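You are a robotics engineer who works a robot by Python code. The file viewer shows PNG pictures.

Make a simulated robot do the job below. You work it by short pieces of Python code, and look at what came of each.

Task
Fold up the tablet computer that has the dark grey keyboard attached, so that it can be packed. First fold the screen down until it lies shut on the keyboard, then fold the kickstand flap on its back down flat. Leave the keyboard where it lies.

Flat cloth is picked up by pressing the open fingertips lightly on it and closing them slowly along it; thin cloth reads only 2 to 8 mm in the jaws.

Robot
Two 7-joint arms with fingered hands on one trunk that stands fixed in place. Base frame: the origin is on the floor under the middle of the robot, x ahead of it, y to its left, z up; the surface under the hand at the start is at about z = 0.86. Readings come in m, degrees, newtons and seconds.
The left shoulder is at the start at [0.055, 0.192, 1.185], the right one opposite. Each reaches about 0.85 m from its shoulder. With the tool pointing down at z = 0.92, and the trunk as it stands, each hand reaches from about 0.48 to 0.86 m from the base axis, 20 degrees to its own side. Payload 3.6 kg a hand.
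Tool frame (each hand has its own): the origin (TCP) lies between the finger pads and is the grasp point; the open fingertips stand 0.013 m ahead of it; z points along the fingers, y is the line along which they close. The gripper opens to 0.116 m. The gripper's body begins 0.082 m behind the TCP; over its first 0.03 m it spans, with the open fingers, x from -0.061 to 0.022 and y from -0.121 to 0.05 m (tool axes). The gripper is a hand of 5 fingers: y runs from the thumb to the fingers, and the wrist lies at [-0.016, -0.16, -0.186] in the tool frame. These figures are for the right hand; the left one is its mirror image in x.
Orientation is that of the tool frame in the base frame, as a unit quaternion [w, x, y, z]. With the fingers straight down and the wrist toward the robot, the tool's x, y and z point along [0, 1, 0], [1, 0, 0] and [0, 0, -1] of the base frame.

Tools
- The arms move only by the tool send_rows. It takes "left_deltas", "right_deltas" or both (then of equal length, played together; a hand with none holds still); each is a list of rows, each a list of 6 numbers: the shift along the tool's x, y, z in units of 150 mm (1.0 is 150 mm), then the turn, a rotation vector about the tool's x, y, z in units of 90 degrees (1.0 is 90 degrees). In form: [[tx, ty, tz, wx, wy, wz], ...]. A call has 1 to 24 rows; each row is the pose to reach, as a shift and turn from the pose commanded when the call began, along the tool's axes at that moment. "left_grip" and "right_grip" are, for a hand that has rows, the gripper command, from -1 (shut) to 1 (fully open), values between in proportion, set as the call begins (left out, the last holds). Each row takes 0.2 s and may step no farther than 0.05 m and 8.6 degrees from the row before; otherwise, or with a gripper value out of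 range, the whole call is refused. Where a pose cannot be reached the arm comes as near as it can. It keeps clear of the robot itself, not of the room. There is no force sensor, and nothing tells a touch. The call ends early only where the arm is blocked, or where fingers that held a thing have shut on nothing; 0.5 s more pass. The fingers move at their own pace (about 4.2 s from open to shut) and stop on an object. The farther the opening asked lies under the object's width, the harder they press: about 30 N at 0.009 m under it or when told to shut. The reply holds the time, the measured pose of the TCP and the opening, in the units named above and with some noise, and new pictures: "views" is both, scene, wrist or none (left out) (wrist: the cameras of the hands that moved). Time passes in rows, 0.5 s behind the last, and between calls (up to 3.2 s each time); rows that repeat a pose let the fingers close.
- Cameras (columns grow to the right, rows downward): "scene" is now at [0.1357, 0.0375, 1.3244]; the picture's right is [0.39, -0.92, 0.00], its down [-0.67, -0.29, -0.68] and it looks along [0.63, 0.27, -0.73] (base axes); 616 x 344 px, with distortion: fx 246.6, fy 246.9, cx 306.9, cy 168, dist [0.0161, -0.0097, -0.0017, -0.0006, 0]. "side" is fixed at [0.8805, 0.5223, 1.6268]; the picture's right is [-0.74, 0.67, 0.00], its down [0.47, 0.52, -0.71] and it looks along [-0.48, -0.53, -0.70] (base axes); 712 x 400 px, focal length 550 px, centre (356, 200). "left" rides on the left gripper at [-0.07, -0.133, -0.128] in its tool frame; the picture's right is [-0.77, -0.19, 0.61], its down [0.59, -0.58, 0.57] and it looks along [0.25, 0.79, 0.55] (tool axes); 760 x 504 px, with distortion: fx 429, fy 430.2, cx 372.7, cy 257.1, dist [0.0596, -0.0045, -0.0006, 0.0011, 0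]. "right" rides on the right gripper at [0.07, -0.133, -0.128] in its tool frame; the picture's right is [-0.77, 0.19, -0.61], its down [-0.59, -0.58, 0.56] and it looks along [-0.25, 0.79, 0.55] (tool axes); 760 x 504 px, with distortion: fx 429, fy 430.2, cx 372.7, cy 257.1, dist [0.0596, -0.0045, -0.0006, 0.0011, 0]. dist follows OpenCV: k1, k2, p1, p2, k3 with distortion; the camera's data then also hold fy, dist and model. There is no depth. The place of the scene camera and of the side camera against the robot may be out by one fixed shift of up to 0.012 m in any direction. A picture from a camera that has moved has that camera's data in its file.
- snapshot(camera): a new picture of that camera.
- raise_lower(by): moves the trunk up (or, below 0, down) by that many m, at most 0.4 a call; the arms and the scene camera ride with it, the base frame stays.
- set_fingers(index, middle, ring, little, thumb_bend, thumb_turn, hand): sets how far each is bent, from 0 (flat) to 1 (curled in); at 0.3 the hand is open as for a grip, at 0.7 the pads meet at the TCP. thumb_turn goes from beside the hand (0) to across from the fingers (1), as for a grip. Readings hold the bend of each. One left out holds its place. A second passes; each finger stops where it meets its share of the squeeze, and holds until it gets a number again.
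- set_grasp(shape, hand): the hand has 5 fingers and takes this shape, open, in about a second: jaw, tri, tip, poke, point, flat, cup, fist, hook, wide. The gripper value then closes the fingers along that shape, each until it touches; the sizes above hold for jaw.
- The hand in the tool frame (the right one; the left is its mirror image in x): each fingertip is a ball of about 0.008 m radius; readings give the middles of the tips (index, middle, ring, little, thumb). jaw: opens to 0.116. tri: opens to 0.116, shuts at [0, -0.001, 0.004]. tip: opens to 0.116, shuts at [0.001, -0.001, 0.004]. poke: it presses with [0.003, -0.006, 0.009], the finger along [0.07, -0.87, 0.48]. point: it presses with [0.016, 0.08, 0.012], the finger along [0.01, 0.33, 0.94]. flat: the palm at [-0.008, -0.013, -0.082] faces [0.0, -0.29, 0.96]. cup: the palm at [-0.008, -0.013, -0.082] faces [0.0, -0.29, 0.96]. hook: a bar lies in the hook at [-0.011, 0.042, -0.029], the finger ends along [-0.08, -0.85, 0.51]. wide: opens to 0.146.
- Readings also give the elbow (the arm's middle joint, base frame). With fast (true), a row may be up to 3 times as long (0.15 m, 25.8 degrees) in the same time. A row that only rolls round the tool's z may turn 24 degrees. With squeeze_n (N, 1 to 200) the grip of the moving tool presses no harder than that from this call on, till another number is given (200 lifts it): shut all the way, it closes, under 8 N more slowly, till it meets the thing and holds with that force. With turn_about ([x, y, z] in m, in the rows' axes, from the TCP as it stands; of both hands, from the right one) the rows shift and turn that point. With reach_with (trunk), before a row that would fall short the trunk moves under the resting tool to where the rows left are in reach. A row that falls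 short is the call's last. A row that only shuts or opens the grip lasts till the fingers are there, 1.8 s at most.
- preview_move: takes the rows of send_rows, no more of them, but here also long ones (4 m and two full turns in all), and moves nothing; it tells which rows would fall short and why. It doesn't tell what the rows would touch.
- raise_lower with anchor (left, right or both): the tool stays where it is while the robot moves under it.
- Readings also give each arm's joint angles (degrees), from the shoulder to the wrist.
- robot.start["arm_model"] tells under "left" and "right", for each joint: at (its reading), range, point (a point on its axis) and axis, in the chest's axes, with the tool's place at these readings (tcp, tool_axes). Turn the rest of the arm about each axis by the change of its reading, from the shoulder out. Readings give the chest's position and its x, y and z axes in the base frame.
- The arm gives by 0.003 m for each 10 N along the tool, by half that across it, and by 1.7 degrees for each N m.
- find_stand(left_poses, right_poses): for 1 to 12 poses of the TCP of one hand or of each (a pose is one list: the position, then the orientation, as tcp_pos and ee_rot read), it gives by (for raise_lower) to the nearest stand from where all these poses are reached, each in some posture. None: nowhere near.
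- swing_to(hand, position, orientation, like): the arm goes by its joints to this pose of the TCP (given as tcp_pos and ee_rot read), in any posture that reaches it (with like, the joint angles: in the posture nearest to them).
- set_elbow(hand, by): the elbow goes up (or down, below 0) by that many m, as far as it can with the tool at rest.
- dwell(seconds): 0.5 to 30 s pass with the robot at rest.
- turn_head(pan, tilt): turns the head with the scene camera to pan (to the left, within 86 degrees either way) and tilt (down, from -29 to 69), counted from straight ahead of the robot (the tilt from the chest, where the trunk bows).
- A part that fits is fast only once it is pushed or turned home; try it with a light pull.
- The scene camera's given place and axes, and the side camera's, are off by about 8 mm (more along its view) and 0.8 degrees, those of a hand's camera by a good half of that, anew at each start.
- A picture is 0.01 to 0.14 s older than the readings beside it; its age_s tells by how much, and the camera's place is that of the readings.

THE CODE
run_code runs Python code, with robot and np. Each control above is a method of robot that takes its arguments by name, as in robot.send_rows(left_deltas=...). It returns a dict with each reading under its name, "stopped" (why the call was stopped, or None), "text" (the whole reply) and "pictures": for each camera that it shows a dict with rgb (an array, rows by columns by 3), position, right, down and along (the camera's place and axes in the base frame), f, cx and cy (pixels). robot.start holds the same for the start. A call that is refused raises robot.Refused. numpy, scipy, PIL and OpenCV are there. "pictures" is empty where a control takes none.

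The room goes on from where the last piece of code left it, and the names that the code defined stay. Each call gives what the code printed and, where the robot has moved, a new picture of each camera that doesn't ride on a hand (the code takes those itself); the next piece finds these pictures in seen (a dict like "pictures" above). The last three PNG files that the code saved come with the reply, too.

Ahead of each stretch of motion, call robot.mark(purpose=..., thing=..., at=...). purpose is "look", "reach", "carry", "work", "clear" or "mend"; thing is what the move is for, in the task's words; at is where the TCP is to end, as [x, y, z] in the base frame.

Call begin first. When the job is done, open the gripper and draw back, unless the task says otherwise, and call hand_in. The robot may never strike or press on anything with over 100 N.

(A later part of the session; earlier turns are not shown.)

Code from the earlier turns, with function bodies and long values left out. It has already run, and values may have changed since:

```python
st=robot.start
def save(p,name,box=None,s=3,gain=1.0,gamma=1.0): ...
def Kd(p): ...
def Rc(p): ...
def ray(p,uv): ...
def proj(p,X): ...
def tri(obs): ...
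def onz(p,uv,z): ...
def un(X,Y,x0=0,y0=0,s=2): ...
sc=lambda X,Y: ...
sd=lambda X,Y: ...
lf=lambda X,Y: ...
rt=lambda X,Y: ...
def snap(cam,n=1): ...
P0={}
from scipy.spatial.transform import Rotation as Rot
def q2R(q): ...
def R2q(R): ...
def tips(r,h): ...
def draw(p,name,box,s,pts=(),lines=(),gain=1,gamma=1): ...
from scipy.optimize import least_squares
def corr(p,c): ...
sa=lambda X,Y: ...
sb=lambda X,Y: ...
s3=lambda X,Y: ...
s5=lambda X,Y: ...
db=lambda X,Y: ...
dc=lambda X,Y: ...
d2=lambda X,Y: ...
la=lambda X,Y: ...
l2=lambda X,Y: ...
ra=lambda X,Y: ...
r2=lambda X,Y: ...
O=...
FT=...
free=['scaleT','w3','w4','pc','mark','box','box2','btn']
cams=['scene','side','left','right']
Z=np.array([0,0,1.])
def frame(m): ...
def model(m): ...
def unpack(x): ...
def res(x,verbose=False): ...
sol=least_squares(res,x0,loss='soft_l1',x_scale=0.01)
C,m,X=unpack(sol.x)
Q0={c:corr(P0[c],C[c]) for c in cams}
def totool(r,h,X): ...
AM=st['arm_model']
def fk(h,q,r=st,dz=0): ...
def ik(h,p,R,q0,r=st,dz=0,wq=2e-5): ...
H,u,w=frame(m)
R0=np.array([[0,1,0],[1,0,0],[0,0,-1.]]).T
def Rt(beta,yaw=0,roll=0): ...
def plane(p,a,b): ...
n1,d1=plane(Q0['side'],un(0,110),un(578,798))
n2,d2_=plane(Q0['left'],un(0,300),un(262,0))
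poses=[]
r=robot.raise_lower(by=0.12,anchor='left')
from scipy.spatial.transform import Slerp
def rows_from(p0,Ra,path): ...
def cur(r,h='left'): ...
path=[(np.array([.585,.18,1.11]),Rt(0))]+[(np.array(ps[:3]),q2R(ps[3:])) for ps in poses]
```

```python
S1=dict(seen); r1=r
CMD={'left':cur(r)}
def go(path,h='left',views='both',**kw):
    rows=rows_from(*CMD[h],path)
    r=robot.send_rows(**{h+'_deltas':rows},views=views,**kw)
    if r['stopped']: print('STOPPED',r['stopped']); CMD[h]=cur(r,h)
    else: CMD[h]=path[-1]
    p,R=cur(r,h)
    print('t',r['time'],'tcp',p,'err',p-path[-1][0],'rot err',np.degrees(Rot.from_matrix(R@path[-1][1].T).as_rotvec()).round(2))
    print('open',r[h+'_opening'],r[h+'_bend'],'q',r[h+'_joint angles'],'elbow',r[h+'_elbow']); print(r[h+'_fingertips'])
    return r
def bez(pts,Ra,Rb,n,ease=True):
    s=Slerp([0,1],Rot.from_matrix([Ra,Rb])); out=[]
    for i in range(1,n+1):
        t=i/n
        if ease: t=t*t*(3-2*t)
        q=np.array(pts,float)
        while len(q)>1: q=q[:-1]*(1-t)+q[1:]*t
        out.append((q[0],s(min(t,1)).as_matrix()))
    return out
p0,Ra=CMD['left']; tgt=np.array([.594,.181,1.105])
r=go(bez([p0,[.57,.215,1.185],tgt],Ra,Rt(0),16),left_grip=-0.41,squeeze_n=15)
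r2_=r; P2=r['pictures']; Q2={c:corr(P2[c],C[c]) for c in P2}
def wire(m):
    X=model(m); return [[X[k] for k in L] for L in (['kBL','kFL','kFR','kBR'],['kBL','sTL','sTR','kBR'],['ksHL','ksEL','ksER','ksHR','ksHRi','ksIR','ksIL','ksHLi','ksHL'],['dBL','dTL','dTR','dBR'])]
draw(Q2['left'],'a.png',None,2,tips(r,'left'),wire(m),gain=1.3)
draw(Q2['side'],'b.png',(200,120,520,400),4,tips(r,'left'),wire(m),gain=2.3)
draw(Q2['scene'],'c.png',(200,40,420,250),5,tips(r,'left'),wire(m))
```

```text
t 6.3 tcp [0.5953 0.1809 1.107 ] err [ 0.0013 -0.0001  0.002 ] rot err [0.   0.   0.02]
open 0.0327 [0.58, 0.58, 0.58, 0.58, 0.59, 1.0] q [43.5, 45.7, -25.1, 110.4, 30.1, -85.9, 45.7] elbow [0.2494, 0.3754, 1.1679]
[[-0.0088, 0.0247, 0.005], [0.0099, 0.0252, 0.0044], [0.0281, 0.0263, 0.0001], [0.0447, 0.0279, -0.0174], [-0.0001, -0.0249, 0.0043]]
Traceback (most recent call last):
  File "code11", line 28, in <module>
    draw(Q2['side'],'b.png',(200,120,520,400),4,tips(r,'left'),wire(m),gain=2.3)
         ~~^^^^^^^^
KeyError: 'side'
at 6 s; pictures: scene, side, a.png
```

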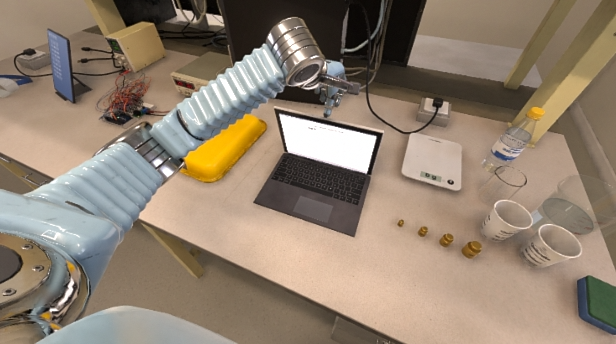

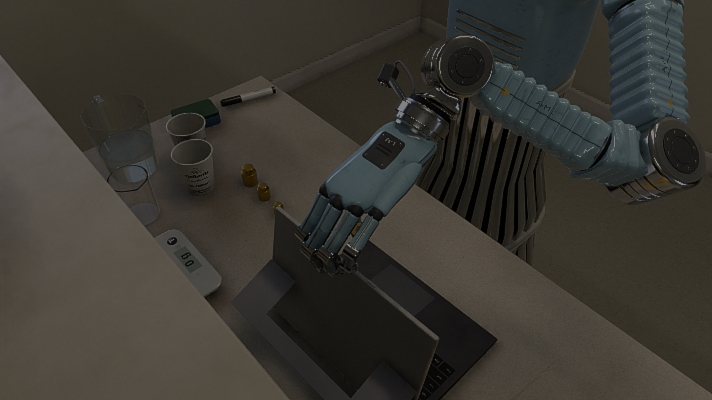

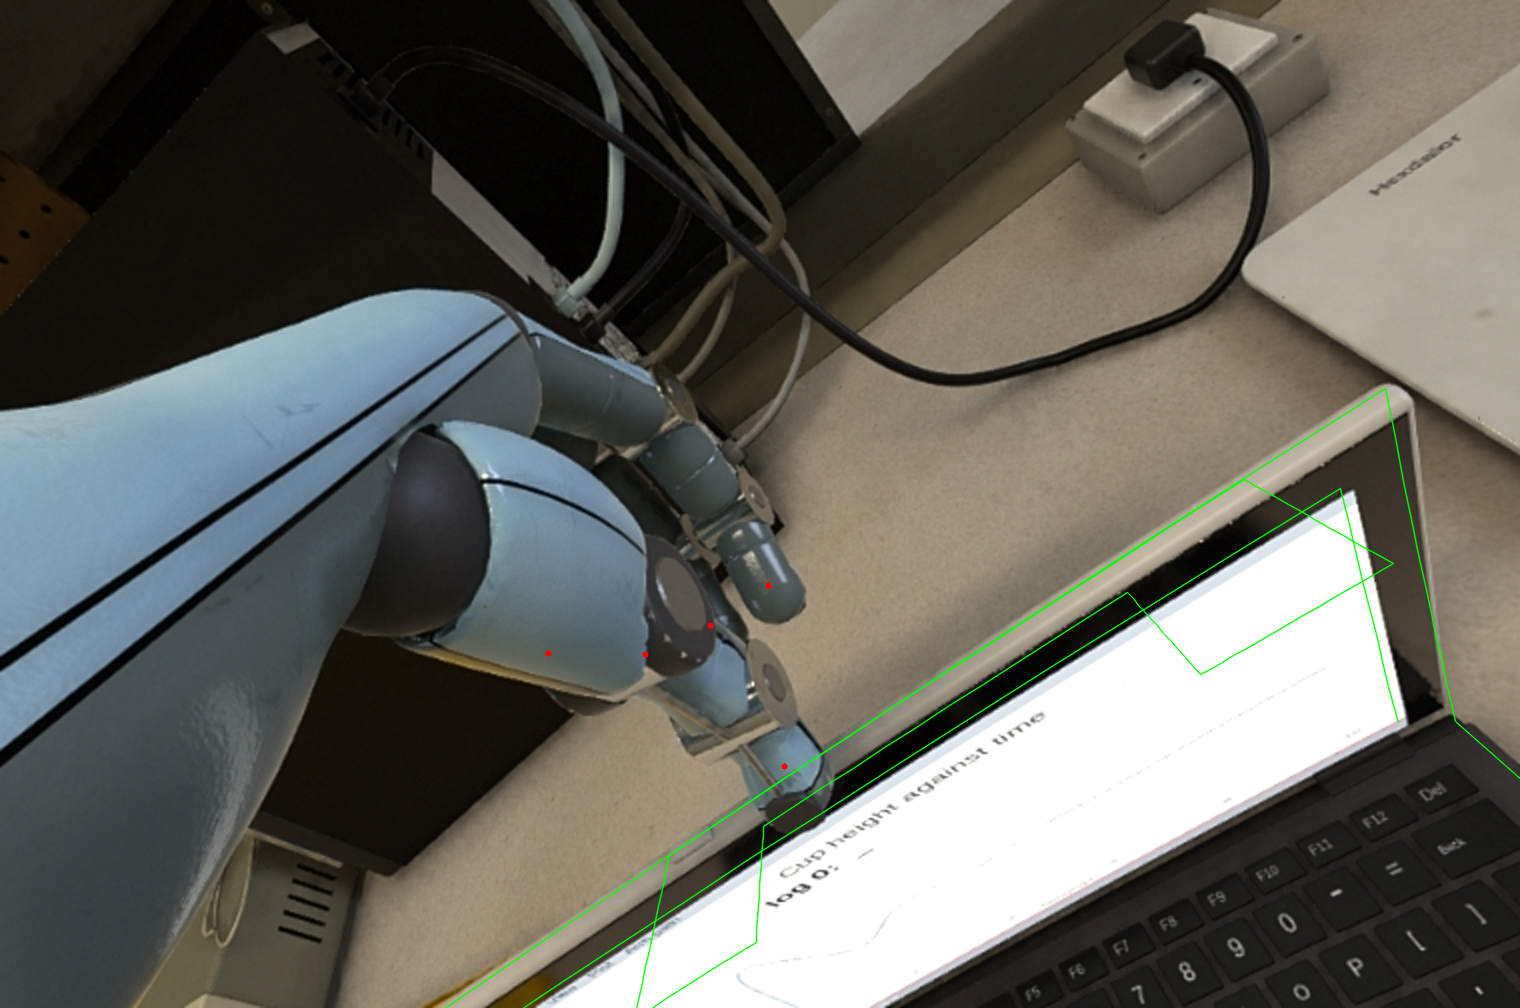

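```python
def look(cs=('left','side','scene','right'),n=1):
    return {c:corr(snap(c,3 if c=='side' else n)[0],C[c]) for c in cs}
Q2=look()
print(Q2['left']['position'],P2['left']['position'],totool(r,'left',P2['left']['position']),totool(st,'left',P0['left']['position']))
draw(Q2['left'],'a.png',(300,220,460,440),6,tips(r,'left'),gain=1.5)
draw(Q2['left'],'b.png',(620,170,760,420),5,gamma=0.6)
draw(Q2['scene'],'c.png',(290,60,380,150),10,tips(r,'left'))
```

```text
[0.4654 0.1068 1.2337] [0.4638 0.1056 1.2339] [-0.0697 -0.1346 -0.1269] [-0.0693 -0.1333 -0.1293]
at 6 s; pictures: a.png, b.png, c.png
```

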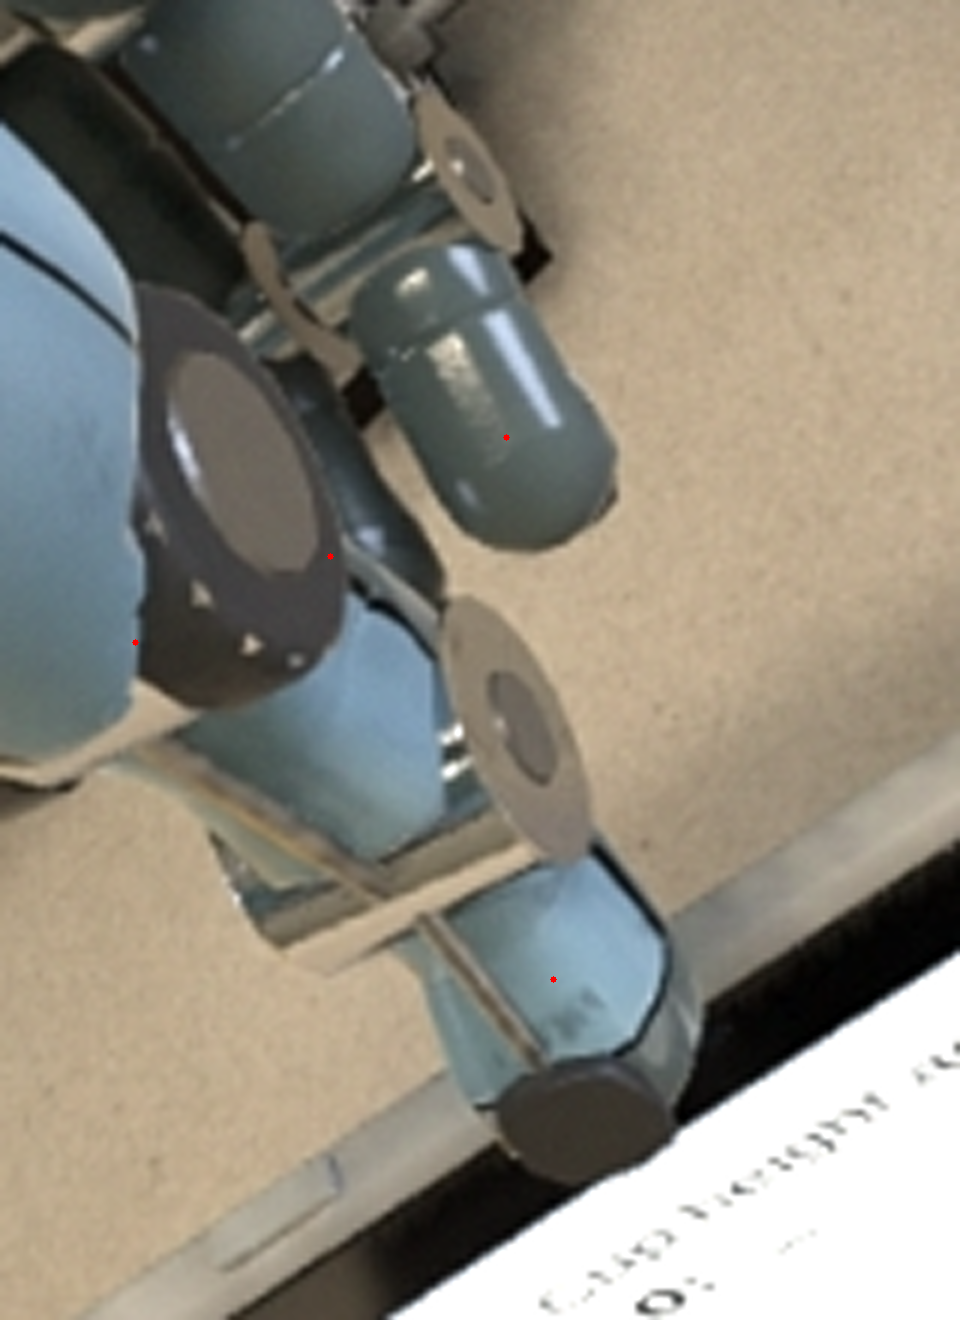

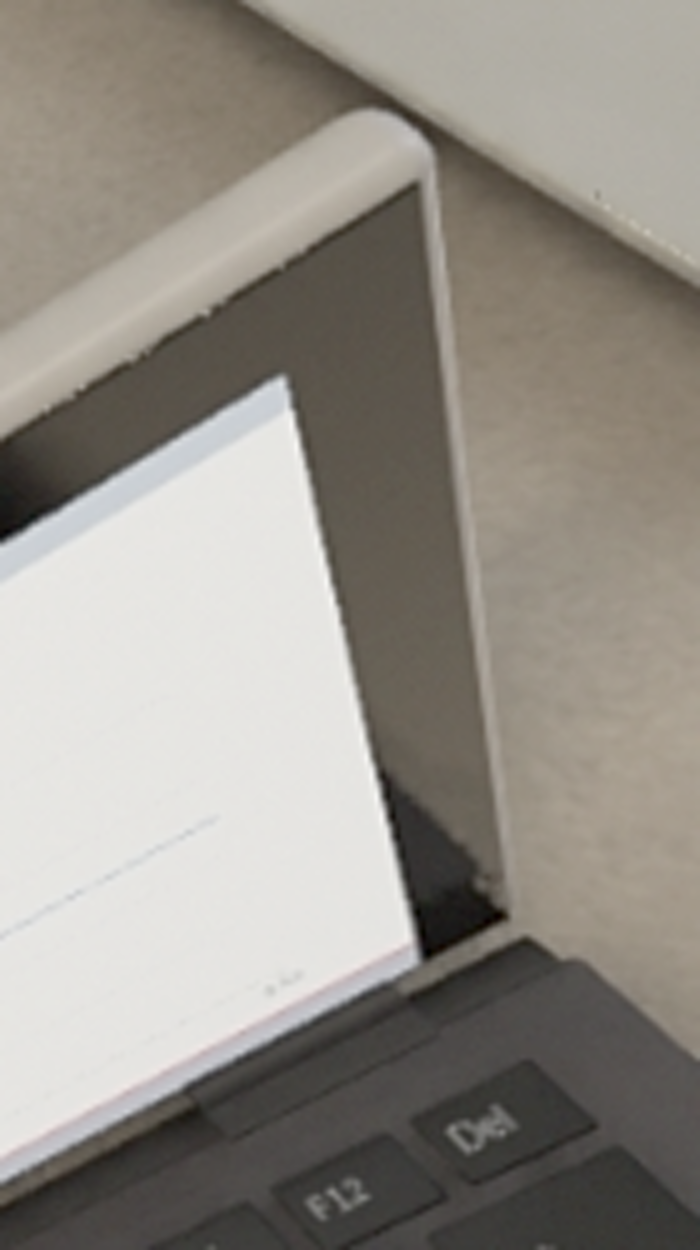

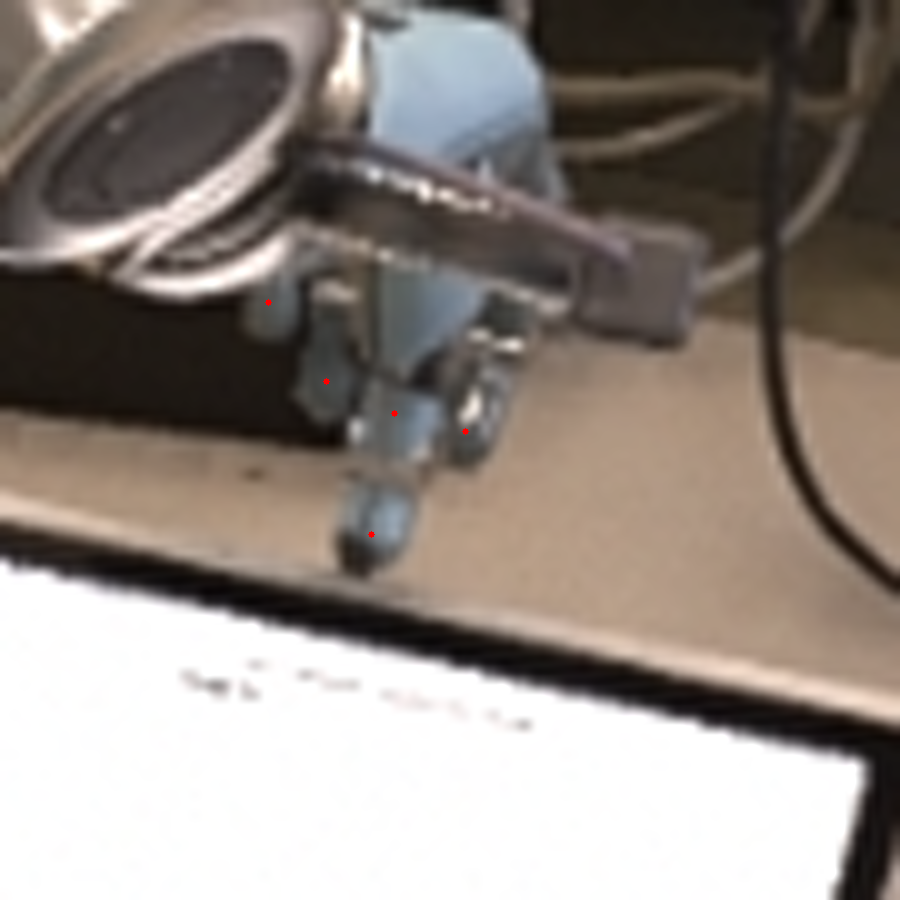

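```python
def ontool(p,uv,r,h,x):
    o,v=ray(p,uv); o=totool(r,h,o); v=v@q2R(r[h+'_ee_rot']); return o+v*(x-o[0])/v[0]
for nm,a,x in [('tDIP',(520,728),-.0105),('tPIP',(245,462),-.016),('iDIP',(470,170),-.0177),('tEnd',(585,1122),0)]:
    print(nm,ontool(Q2['left'],un(*a,300,220,6),r,'left',x))
print('iPIP',ontool(Q2['left'],un(676,392),r,'left',-.02))
VIEW={c:(P0[c],c) for c in cams}; VIEW['left2']=(P2['left'],'left')
lb=lambda X,Y:('left2',un(X,Y,620,170,5))
O['dTR'].append(lb(287,374)); O['gTR'].append(lb(418,182)); O['dBR'].append(lb(422,962)); O['del']=[lb(530,1060)]; O['kBR'].append(lb(577,960))
O['btn'].append(('left2',un(272,1205,300,220,6))); O['box2'].append(('left2',un(1330,92))); O['box'].append(('left2',un(1160,213))); O['pc'].append(('left2',un(553,260,300,220,6)))
def res(x,verbose=False):
    C,m,X=unpack(x); Q={k:corr(p,C[c]) for k,(p,c) in VIEW.items()}; r=[]
    for k,o in O.items():
        for c,uv in o:
            e=proj(Q[c],X[k])[0]-uv; r+=list(e/(0.8 if k in free else 0.5))
            if verbose and np.linalg.norm(e)>1.2: print(k,c,e)
    for c,uv,h,i in FT:
        e=proj(Q[c],tips(st,h)[i])[0]-uv; r+=list(e/(1.5 if c=='side' else 2.5))
    for c in cams:
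        s=(.009,.012) if c in('scene','side') else (.003,.006)
        r+=list(C[c][:3]/s[0])+list(C[c][3:]/s[1])
    for k in ['pc','mark','box','box2']: r.append((X[k][2]-(m['zk']-.005))/.003)
    r.append((m['zk']-.865)/.005)
    return np.array(r)
sol=least_squares(res,sol.x,loss='soft_l1',x_scale=0.01); res(sol.x,True)
C,m,X=unpack(sol.x); H,u,w=frame(m)
sdv=np.sqrt(np.diag(np.linalg.inv(sol.jac.T@sol.jac)))
print(C); print({k:(round(float(v),4),round(float(s),4)) for (k,v),s in zip(m.items(),sdv[24:])})
print({k:X[k] for k in ['btn','dBR','sTR','sTL','pc']})
```

```text
tDIP [-0.0105 -0.0188 -0.0108]
tPIP [-0.016  -0.0242 -0.0457]
iDIP [-0.0177  0.0444 -0.0049]
tEnd [ 0.     -0.0363  0.0036]
iPIP [-0.02    0.0546 -0.0369]
ctrl scene [-0.1225  1.2139]
ctrl side [-0.6607  1.3979]
kBR scene [-0.0928  1.9371]
kBR left2 [-1.983   0.4087]
del left2 [ 0.3607 -1.3933]
box left [1.3224 0.1541]
{'scene': array([ 0.0023,  0.001 , -0.0085,  0.0195,  0.0011, -0.0028]), 'side': array([-0.0043,  0.0082,  0.0031,  0.0002, -0.0013,  0.008 ]), 'left': array([-0.0023, -0.0001,  0.0041,  0.0059, -0.0009, -0.0066]), 'right': array([ 0.0017,  0.0032, -0.0073,  0.0079,  0.0013, -0.0036])}
{'hx': (0.6266, 0.0015), 'hy': (0.1909, 0.0007), 'zk': (0.8661, 0.0018), 'psi': (0.0363, 0.0021), 'th': (1.3968, 0.0043), 'W': (0.2944, 0.0008), 'Lk': (0.2114, 0.0013), 'Ls': (0.2045, 0.0013), 'pa': (0.1994, 0.0012), 'pl': (0.0296, 0.0008), 'pr': (-0.0701, 0.001), 'ca': (0.1191, 0.0008), 'cw': (0.1354, 0.0005), 'dw': (0.1328, 0.0003), 'dt': (0.185, 0.0014), 'db': (0.0087, 0.0016), 'gw': (0.145, 0.0003), 'gt': (0.2018, 0.0014), 'ts': (0.0038, 0.0005), 'kb': (0.0061, 0.0006), 'ea': (0.0142, 0.0008), 'sk': (0.1067, 0.0014), 'tk': (0.0104, 0.0009), 'phi': (0.9963, 0.016), 'Lf': (0.086, 0.0009), 'iw': (0.088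, 0.0004), 'ia': (0.0617, 0.0007), 'Ws': (0.2941, 0.0008)}
{'btn': array([0.5935, 0.2304, 1.07  ]), 'dBR': array([0.6299, 0.0582, 0.8747]), 'sTR': array([0.6003, 0.0428, 1.0681]), 'sTL': array([0.5896, 0.3367, 1.0681]), 'pc': array([0.9498, 0.2688, 0.8601])}
at 6 s; pictures: none, as the robot has not moved
```

```python
A=H+0.006*Z-0.001*(-u); LS=0.1985; TB=0.0085; W0=-0.01
FTIP=np.array([0,0.025,0.0047])
def dn(th):
    t=np.radians(th); return np.cos(t)*u+np.sin(t)*Z,-np.sin(t)*u+np.cos(t)*Z
def scr(th,e,beta,gap=0,ft=None,yaw=0):
    d,n=dn(th); F=A+(LS-e)*d+(TB+.008+gap)*n+W0*w; R=Rt(beta,yaw); return F-R@(FTIP if ft is None else ft),R
p0,Ra=CMD['left']
pa,Rb=scr(80,.016,0,.003)
path=bez([p0,p0+[0,0,-.036],pa],Ra,Rb,6,ease=False)+[scr(80,.017,0),scr(78.5,.018,0),scr(77,.019,.5),scr(75,.020,1)]
for p,R in path: print(p)
robot.mark(purpose="work",thing="screen of the tablet computer",at=[float(a) for a in path[-1][0]])
r=go(path,views='none')
Q3=look(); r3=r
m3=dict(m,th=np.radians(75))
draw(Q3['left'],'a.png',None,2,tips(r,'left'),wire(m3),gain=1.3)
draw(Q3['side'],'b.png',(200,160,520,400),4,tips(r,'left'),wire(m3),gain=2.3)
```

```text
[0.5938 0.181  1.0937]
[0.5934 0.1808 1.084 ]
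[0.5926 0.1806 1.0757]
[0.5916 0.1803 1.069 ]
[0.5902 0.18   1.0637]
[0.5885 0.1795 1.0599]
[0.5857 0.1794 1.0584]
[0.5812 0.1793 1.057 ]
[0.5767 0.1791 1.0552]
[0.5707 0.1789 1.053 ]
t 8.7 tcp [0.5723 0.1786 1.0547] err [ 0.0016 -0.0003  0.0017] rot err [ 0.23 -0.05 -0.13]
open 0.0334 [0.58, 0.58, 0.58, 0.58, 0.59, 1.0] q [35.1, 45.1, -27.3, 114.8, 23.1, -81.3, 48.3] elbow [0.2205, 0.3817, 1.1346]
[[-0.0088, 0.0247, 0.005], [0.0099, 0.0252, 0.0044], [0.0281, 0.0263, 0.0001], [0.0447, 0.0279, -0.0174], [-0.0001, -0.0249, 0.0043]]
at 9 s; pictures: scene, side, a.png, b.png
```

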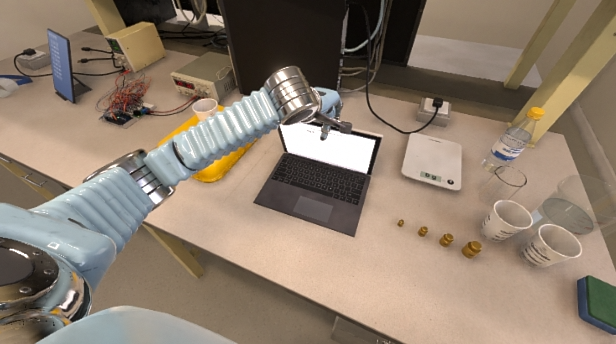

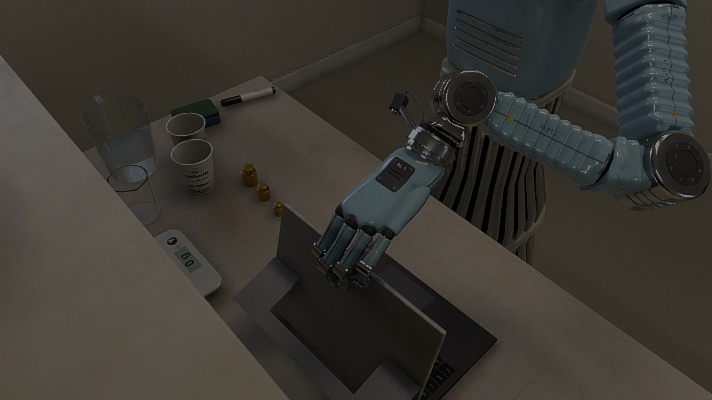

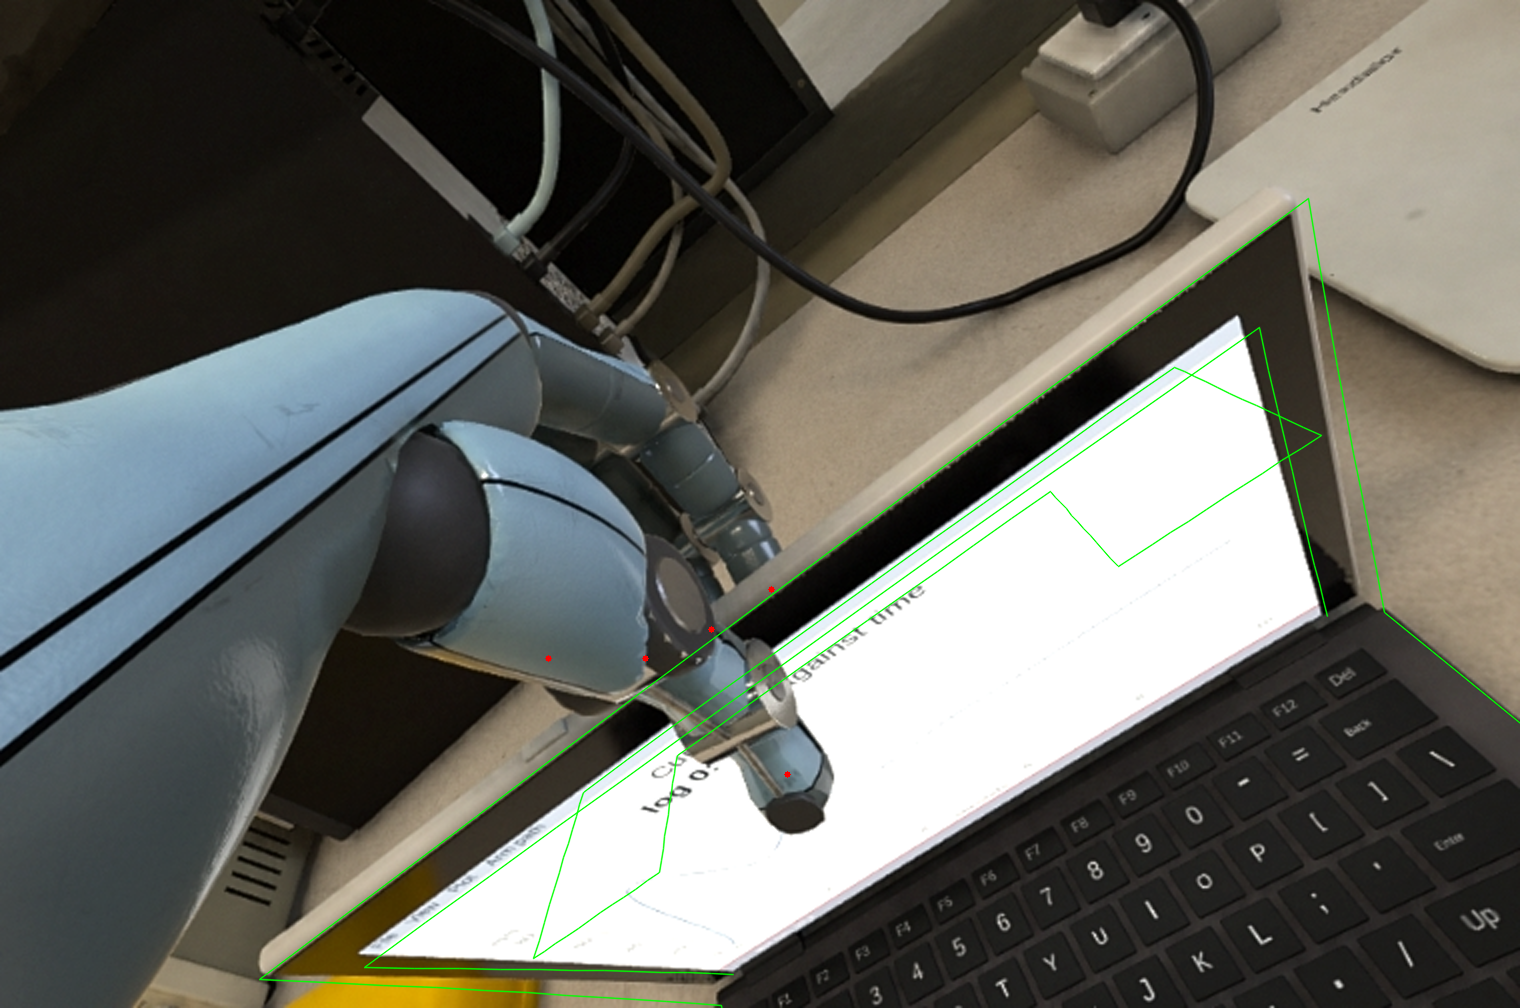

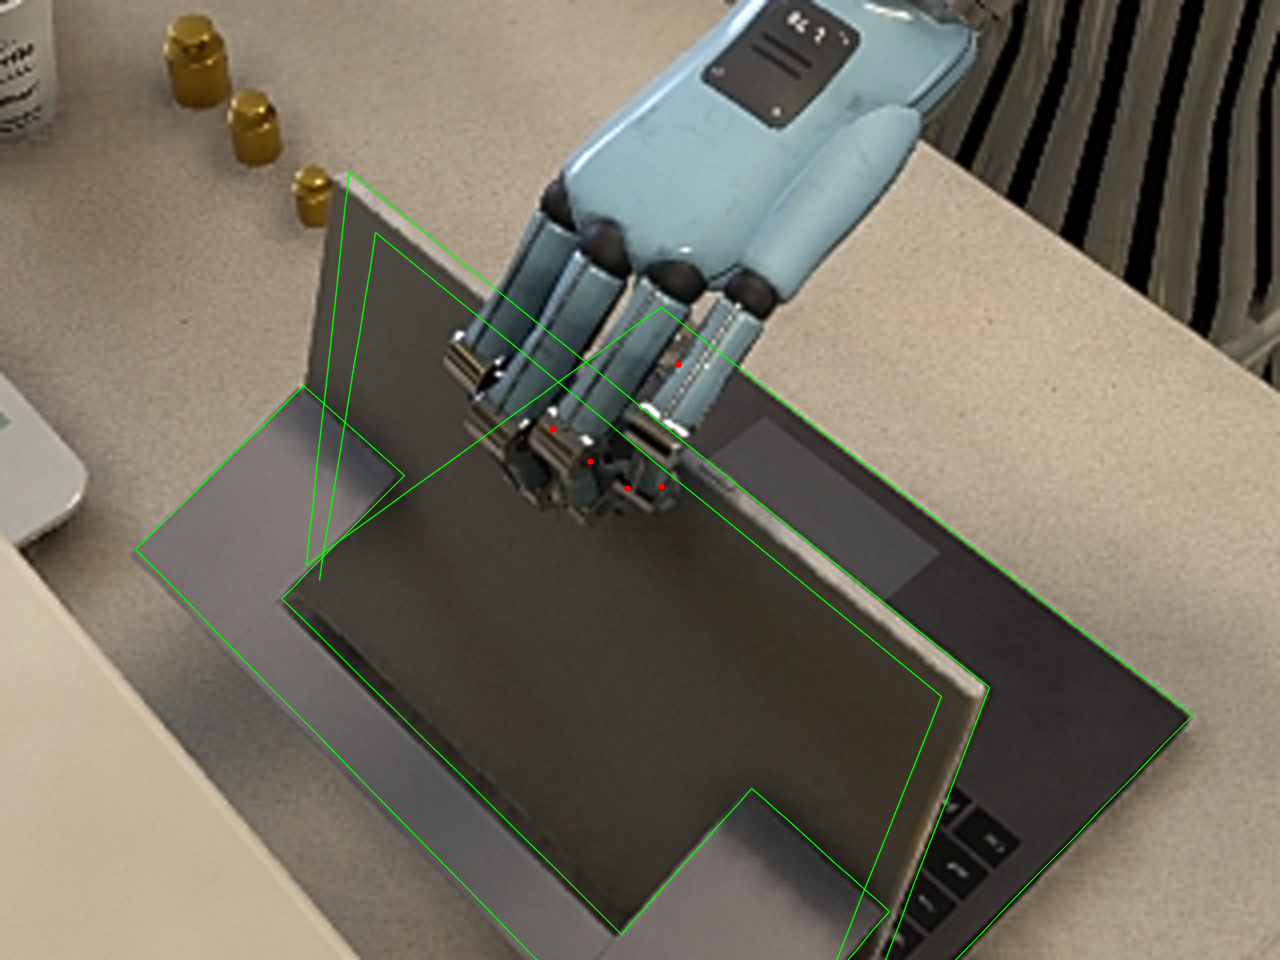

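```python
ths=[73.5,71,68,64.5,61,57.5,54,51,48.5,46.3,45]
path=[scr(t,np.interp(t,[45,75],[.032,.020]),np.interp(t,[45,75],[13,1])) for t in ths]
robot.mark(purpose="work",thing="screen of the tablet computer",at=[float(a) for a in path[-1][0]])
r=go(path,views='none')
Q4=look(); r4=r
m3=dict(m,th=np.radians(46))
draw(Q4['left'],'a.png',None,2,tips(r,'left'),wire(m3),gain=1.3)
draw(Q4['side'],'b.png',(200,160,520,400),4,tips(r,'left'),wire(m3),gain=2.3)
```

```text
t 11.3 tcp [0.4942 0.1766 1.0018] err [-0.0004  0.0005  0.0013] rot err [-0.23  0.16 -0.07]
open 0.0324 [0.59, 0.58, 0.58, 0.58, 0.59, 1.0] q [12.6, 45.5, -30.8, 130.2, -3.5, -70.7, 57.5] elbow [0.1122, 0.3991, 1.0843]
[[-0.0082, 0.0242, 0.0034], [0.0099, 0.0252, 0.0044], [0.0281, 0.0263, 0.0001], [0.0447, 0.0279, -0.0174], [-0.0001, -0.0249, 0.0043]]
at 11 s; pictures: scene, side, a.png, b.png
```

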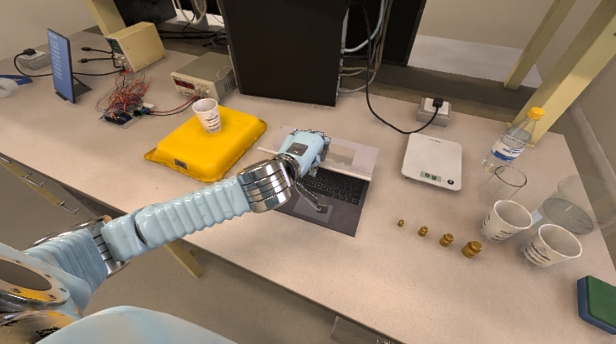

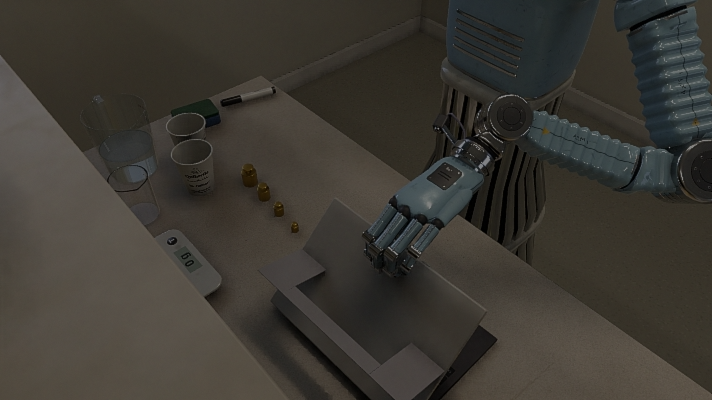

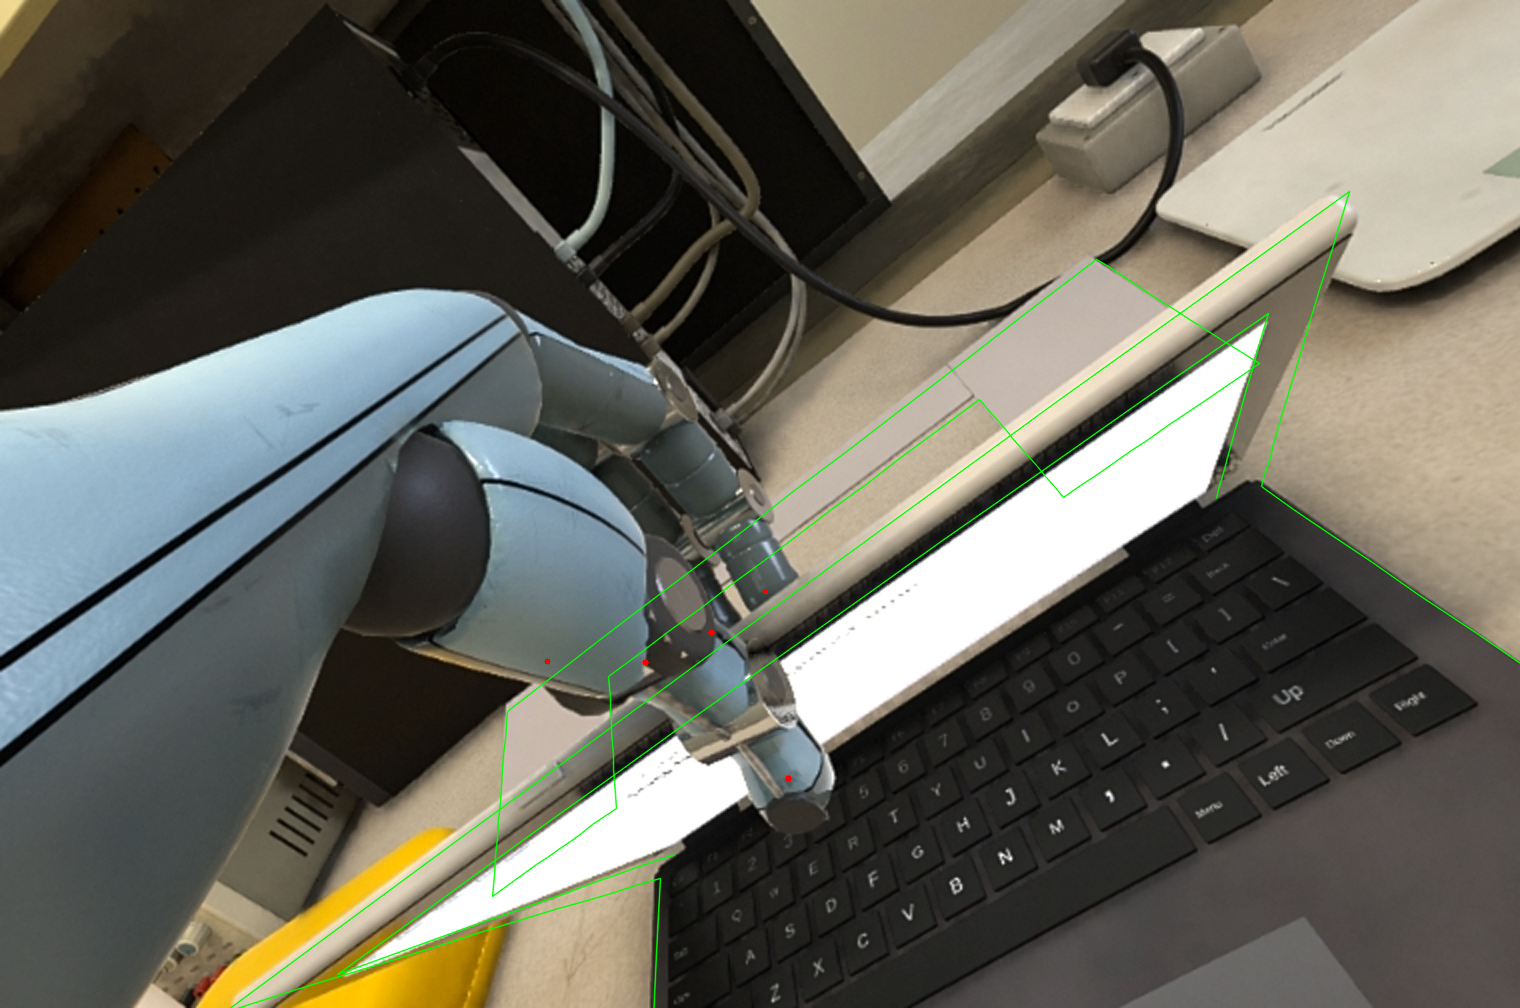

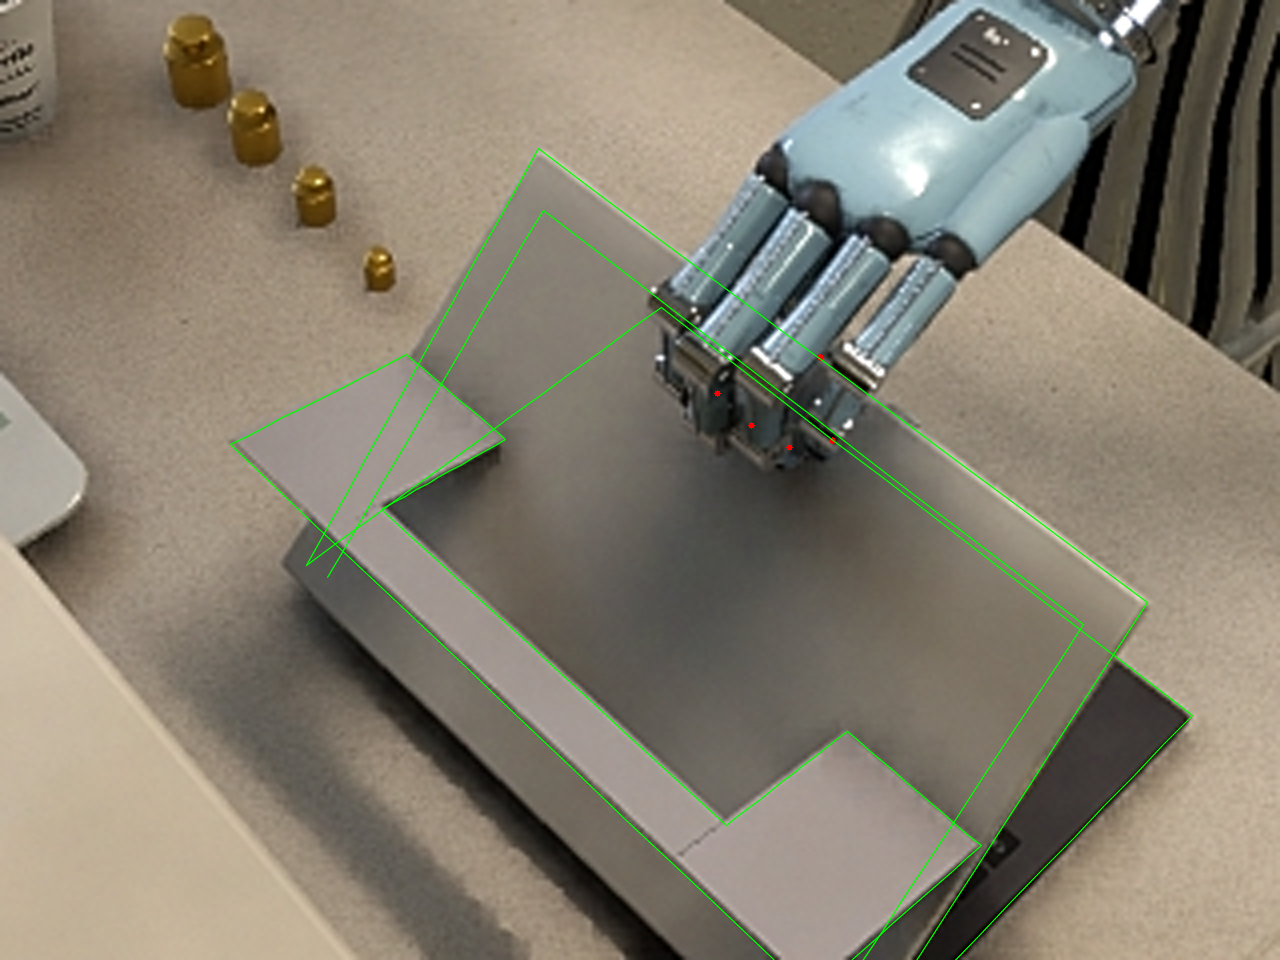

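```python
draw(Q4['left'],'a.png',(300,250,460,430),6,gain=1.2)
draw(Q4['left'],'b.png',(520,80,700,270),6,gamma=0.7)
draw(Q4['left'],'c.png',(100,400,360,504),6,gamma=0.7)
```

```text
at 11 s; pictures: a.png, b.png, c.png
```

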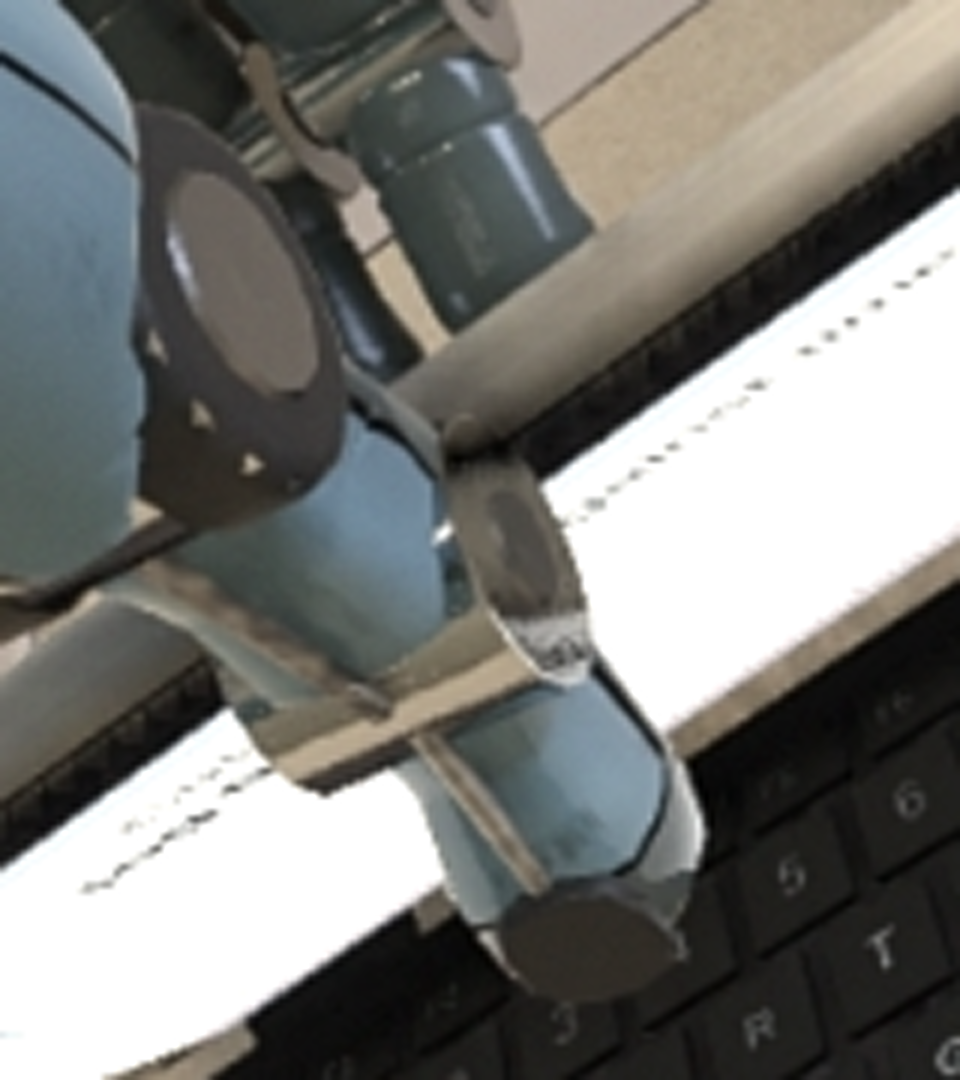

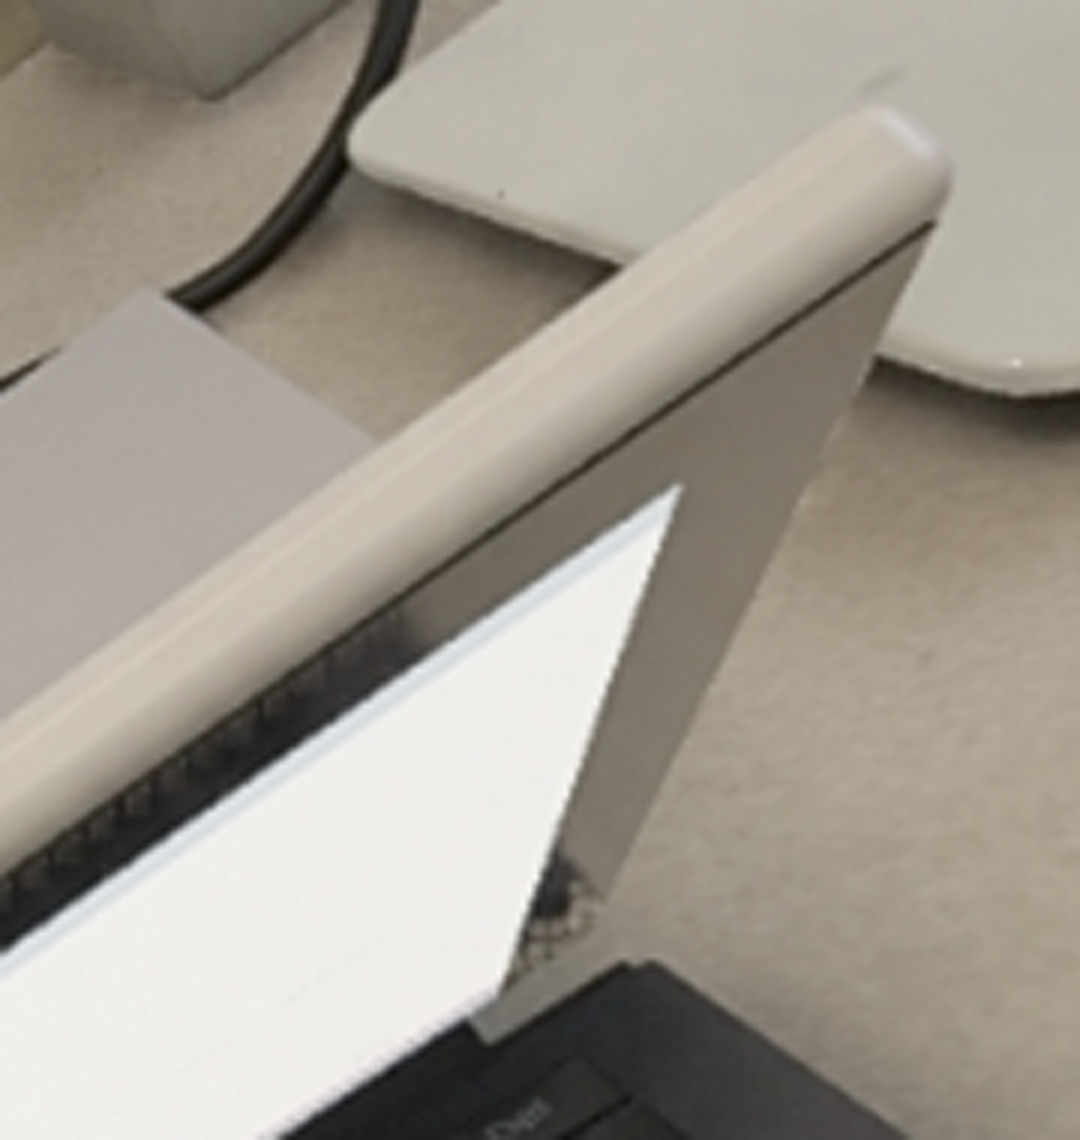

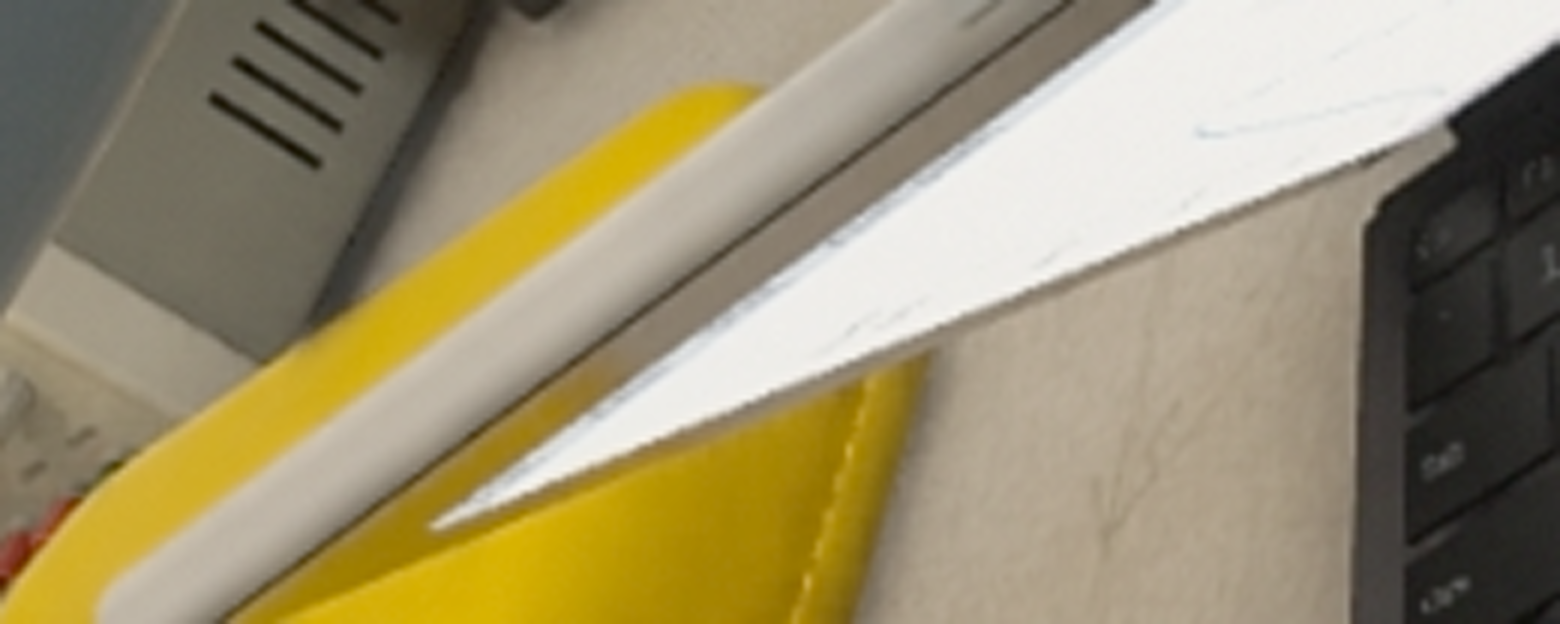

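```python
def fitscreen(obs,th0):
    def mm(x): return dict(m,th=x[0],hx=m['hx']+x[1],zk=m['zk']+x[2],hy=m['hy']+x[3])
    def f(x):
        X=model(mm(x)); return np.concatenate([proj(p,X[k])[0]-uv for k,p,uv in obs])
    s=least_squares(f,[np.radians(th0),0,0,0],x_scale=.01); print('th',np.degrees(s.x[0]),s.x[1:],s.fun.round(1)); return mm(s.x)
L=Q4['left']; b=lambda X,Y:un(X,Y,520,80,6)
m4=fitscreen([('dTR',L,b(682,483)),('gTR',L,b(938,220)),('dBR',L,b(500,993)),('ksER',L,b(152,288)),('dTL',L,un(424,530,100,400,6)),('ksIR',L,un(974,396))],46)
H4=frame(m4)[0]; d,n=dn(np.degrees(m4['th']))
for t in tips(r4,'left'): print('along',round((t-H4)@d-m['Ls'],4),'normal',round((t-H4)@n,4),'w',round((t-H4)@w,4))
print('edge in tool',totool(r4,'left',H4+m['Ls']*d+W0*w))
print('kBR',proj(L,X['kBR']),b(650,960))
# hinge axis
d0,n0=dn(np.degrees(m['th'])); M=np.array([d0-d,n0-n]).T
ab=np.linalg.lstsq(M,H4-H,rcond=None)[0]; print('axis',ab,H+ab[0]*d0+ab[1]*n0)
L=Q3['left']
m3=fitscreen([('dTR',L,un(1238,316)),('gTR',L,un(1291,213)),('dBR',L,un(1320,615)),('dTL',L,un(358,953))],76)
H3=frame(m3)[0]; d,n=dn(np.degrees(m3['th']))
for t in tips(r3,'left'): print('along',round((t-H3)@d-m['Ls'],4),'normal',round((t-H3)@n,4))
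```

```text
th 44.560268375062314 [0.0037 0.0018 0.0007] [ 0.  -0.2 -0.2  0.5  0.4  0.7 -0.  -0.6 -0.  -0.1 -0.1 -0.5]
along -0.0291 normal 0.0182 w -0.0183
along -0.0306 normal 0.0184 w -0.0002
along -0.0276 normal 0.0217 w 0.0181
along -0.0138 normal 0.0324 w 0.0347
along -0.0034 normal -0.0237 w -0.0101
edge in tool [-0.     -0.0068 -0.0114]
kBR [[630.1536 242.8586]] (627.9166666666666, 239.58333333333334)
axis [0.0067 0.0002] [0.6256 0.1909 0.8728]
th 75.95660821056588 [0.0006 0.0013 0.0009] [ 0.3 -0.3 -0.5  0.7  0.8 -0.8 -0.3  0.1]
along -0.0198 normal 0.0146
along -0.0193 normal 0.0153
along -0.0153 normal 0.0174
along 0.0015 normal 0.0229
along -0.008 normal -0.0335
at 11 s; pictures: none, as the robot has not moved
```

```python
A=np.array([0.626,0.191,0.8728]); LS=0.1975
ths=[43.5,41,38,35,32,29,26.7,25,24]
path=[scr(t,np.interp(t,[24,45],[.033,.032]),np.interp(t,[24,45],[22,13])) for t in ths]
print(CMD['left'][0],path[0][0])
print(robot.preview_move(left_deltas=rows_from(*CMD['left'],path))['text'])
robot.mark(purpose="work",thing="screen of the tablet computer",at=[float(a) for a in path[-1][0]])
r=go(path,views='none')
Q5=look(); r5=r
def mat(th,phi=None):
    d,n=dn(th); Hh=A-0.0067*d; mm=dict(m,th=np.radians(th),hx=Hh[0],hy=Hh[1],zk=Hh[2])
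    if phi is not None: mm['phi']=np.radians(phi)
    return mm
def wire2(th,phi=None): return wire(m)[:1]+wire(mat(th,phi))[1:3]
draw(Q5['left'],'a.png',None,2,tips(r,'left'),wire2(24),gain=1.3)
draw(Q5['side'],'b.png',(200,160,520,400),4,tips(r,'left'),wire2(24),gain=2.3)
```

```text
[0.4946 0.1761 1.0005] [0.4924 0.1761 0.9973]
every row is in reach
left fingertips at the last pose, as now bent (base frame): [[0.482, 0.167, 0.956], [0.482, 0.186, 0.957], [0.481, 0.203, 0.961], [0.476, 0.22, 0.977], [0.436, 0.174, 0.938]]
t 13.7 tcp [0.457  0.1753 0.9517] err [-0.001   0.0004  0.0019] rot err [-0.09  0.14  0.05]
open 0.035 [0.59, 0.58, 0.58, 0.58, 0.58, 1.0] q [-2.4, 41.4, -35.0, 126.9, -30.5, -55.0, 67.5] elbow [0.0311, 0.3904, 1.0595]
[[-0.0082, 0.0242, 0.0034], [0.0099, 0.0252, 0.0044], [0.0281, 0.0263, 0.0001], [0.0447, 0.0279, -0.0174], [0.0003, -0.0273, 0.0038]]
at 14 s; pictures: scene, side, a.png, b.png
```

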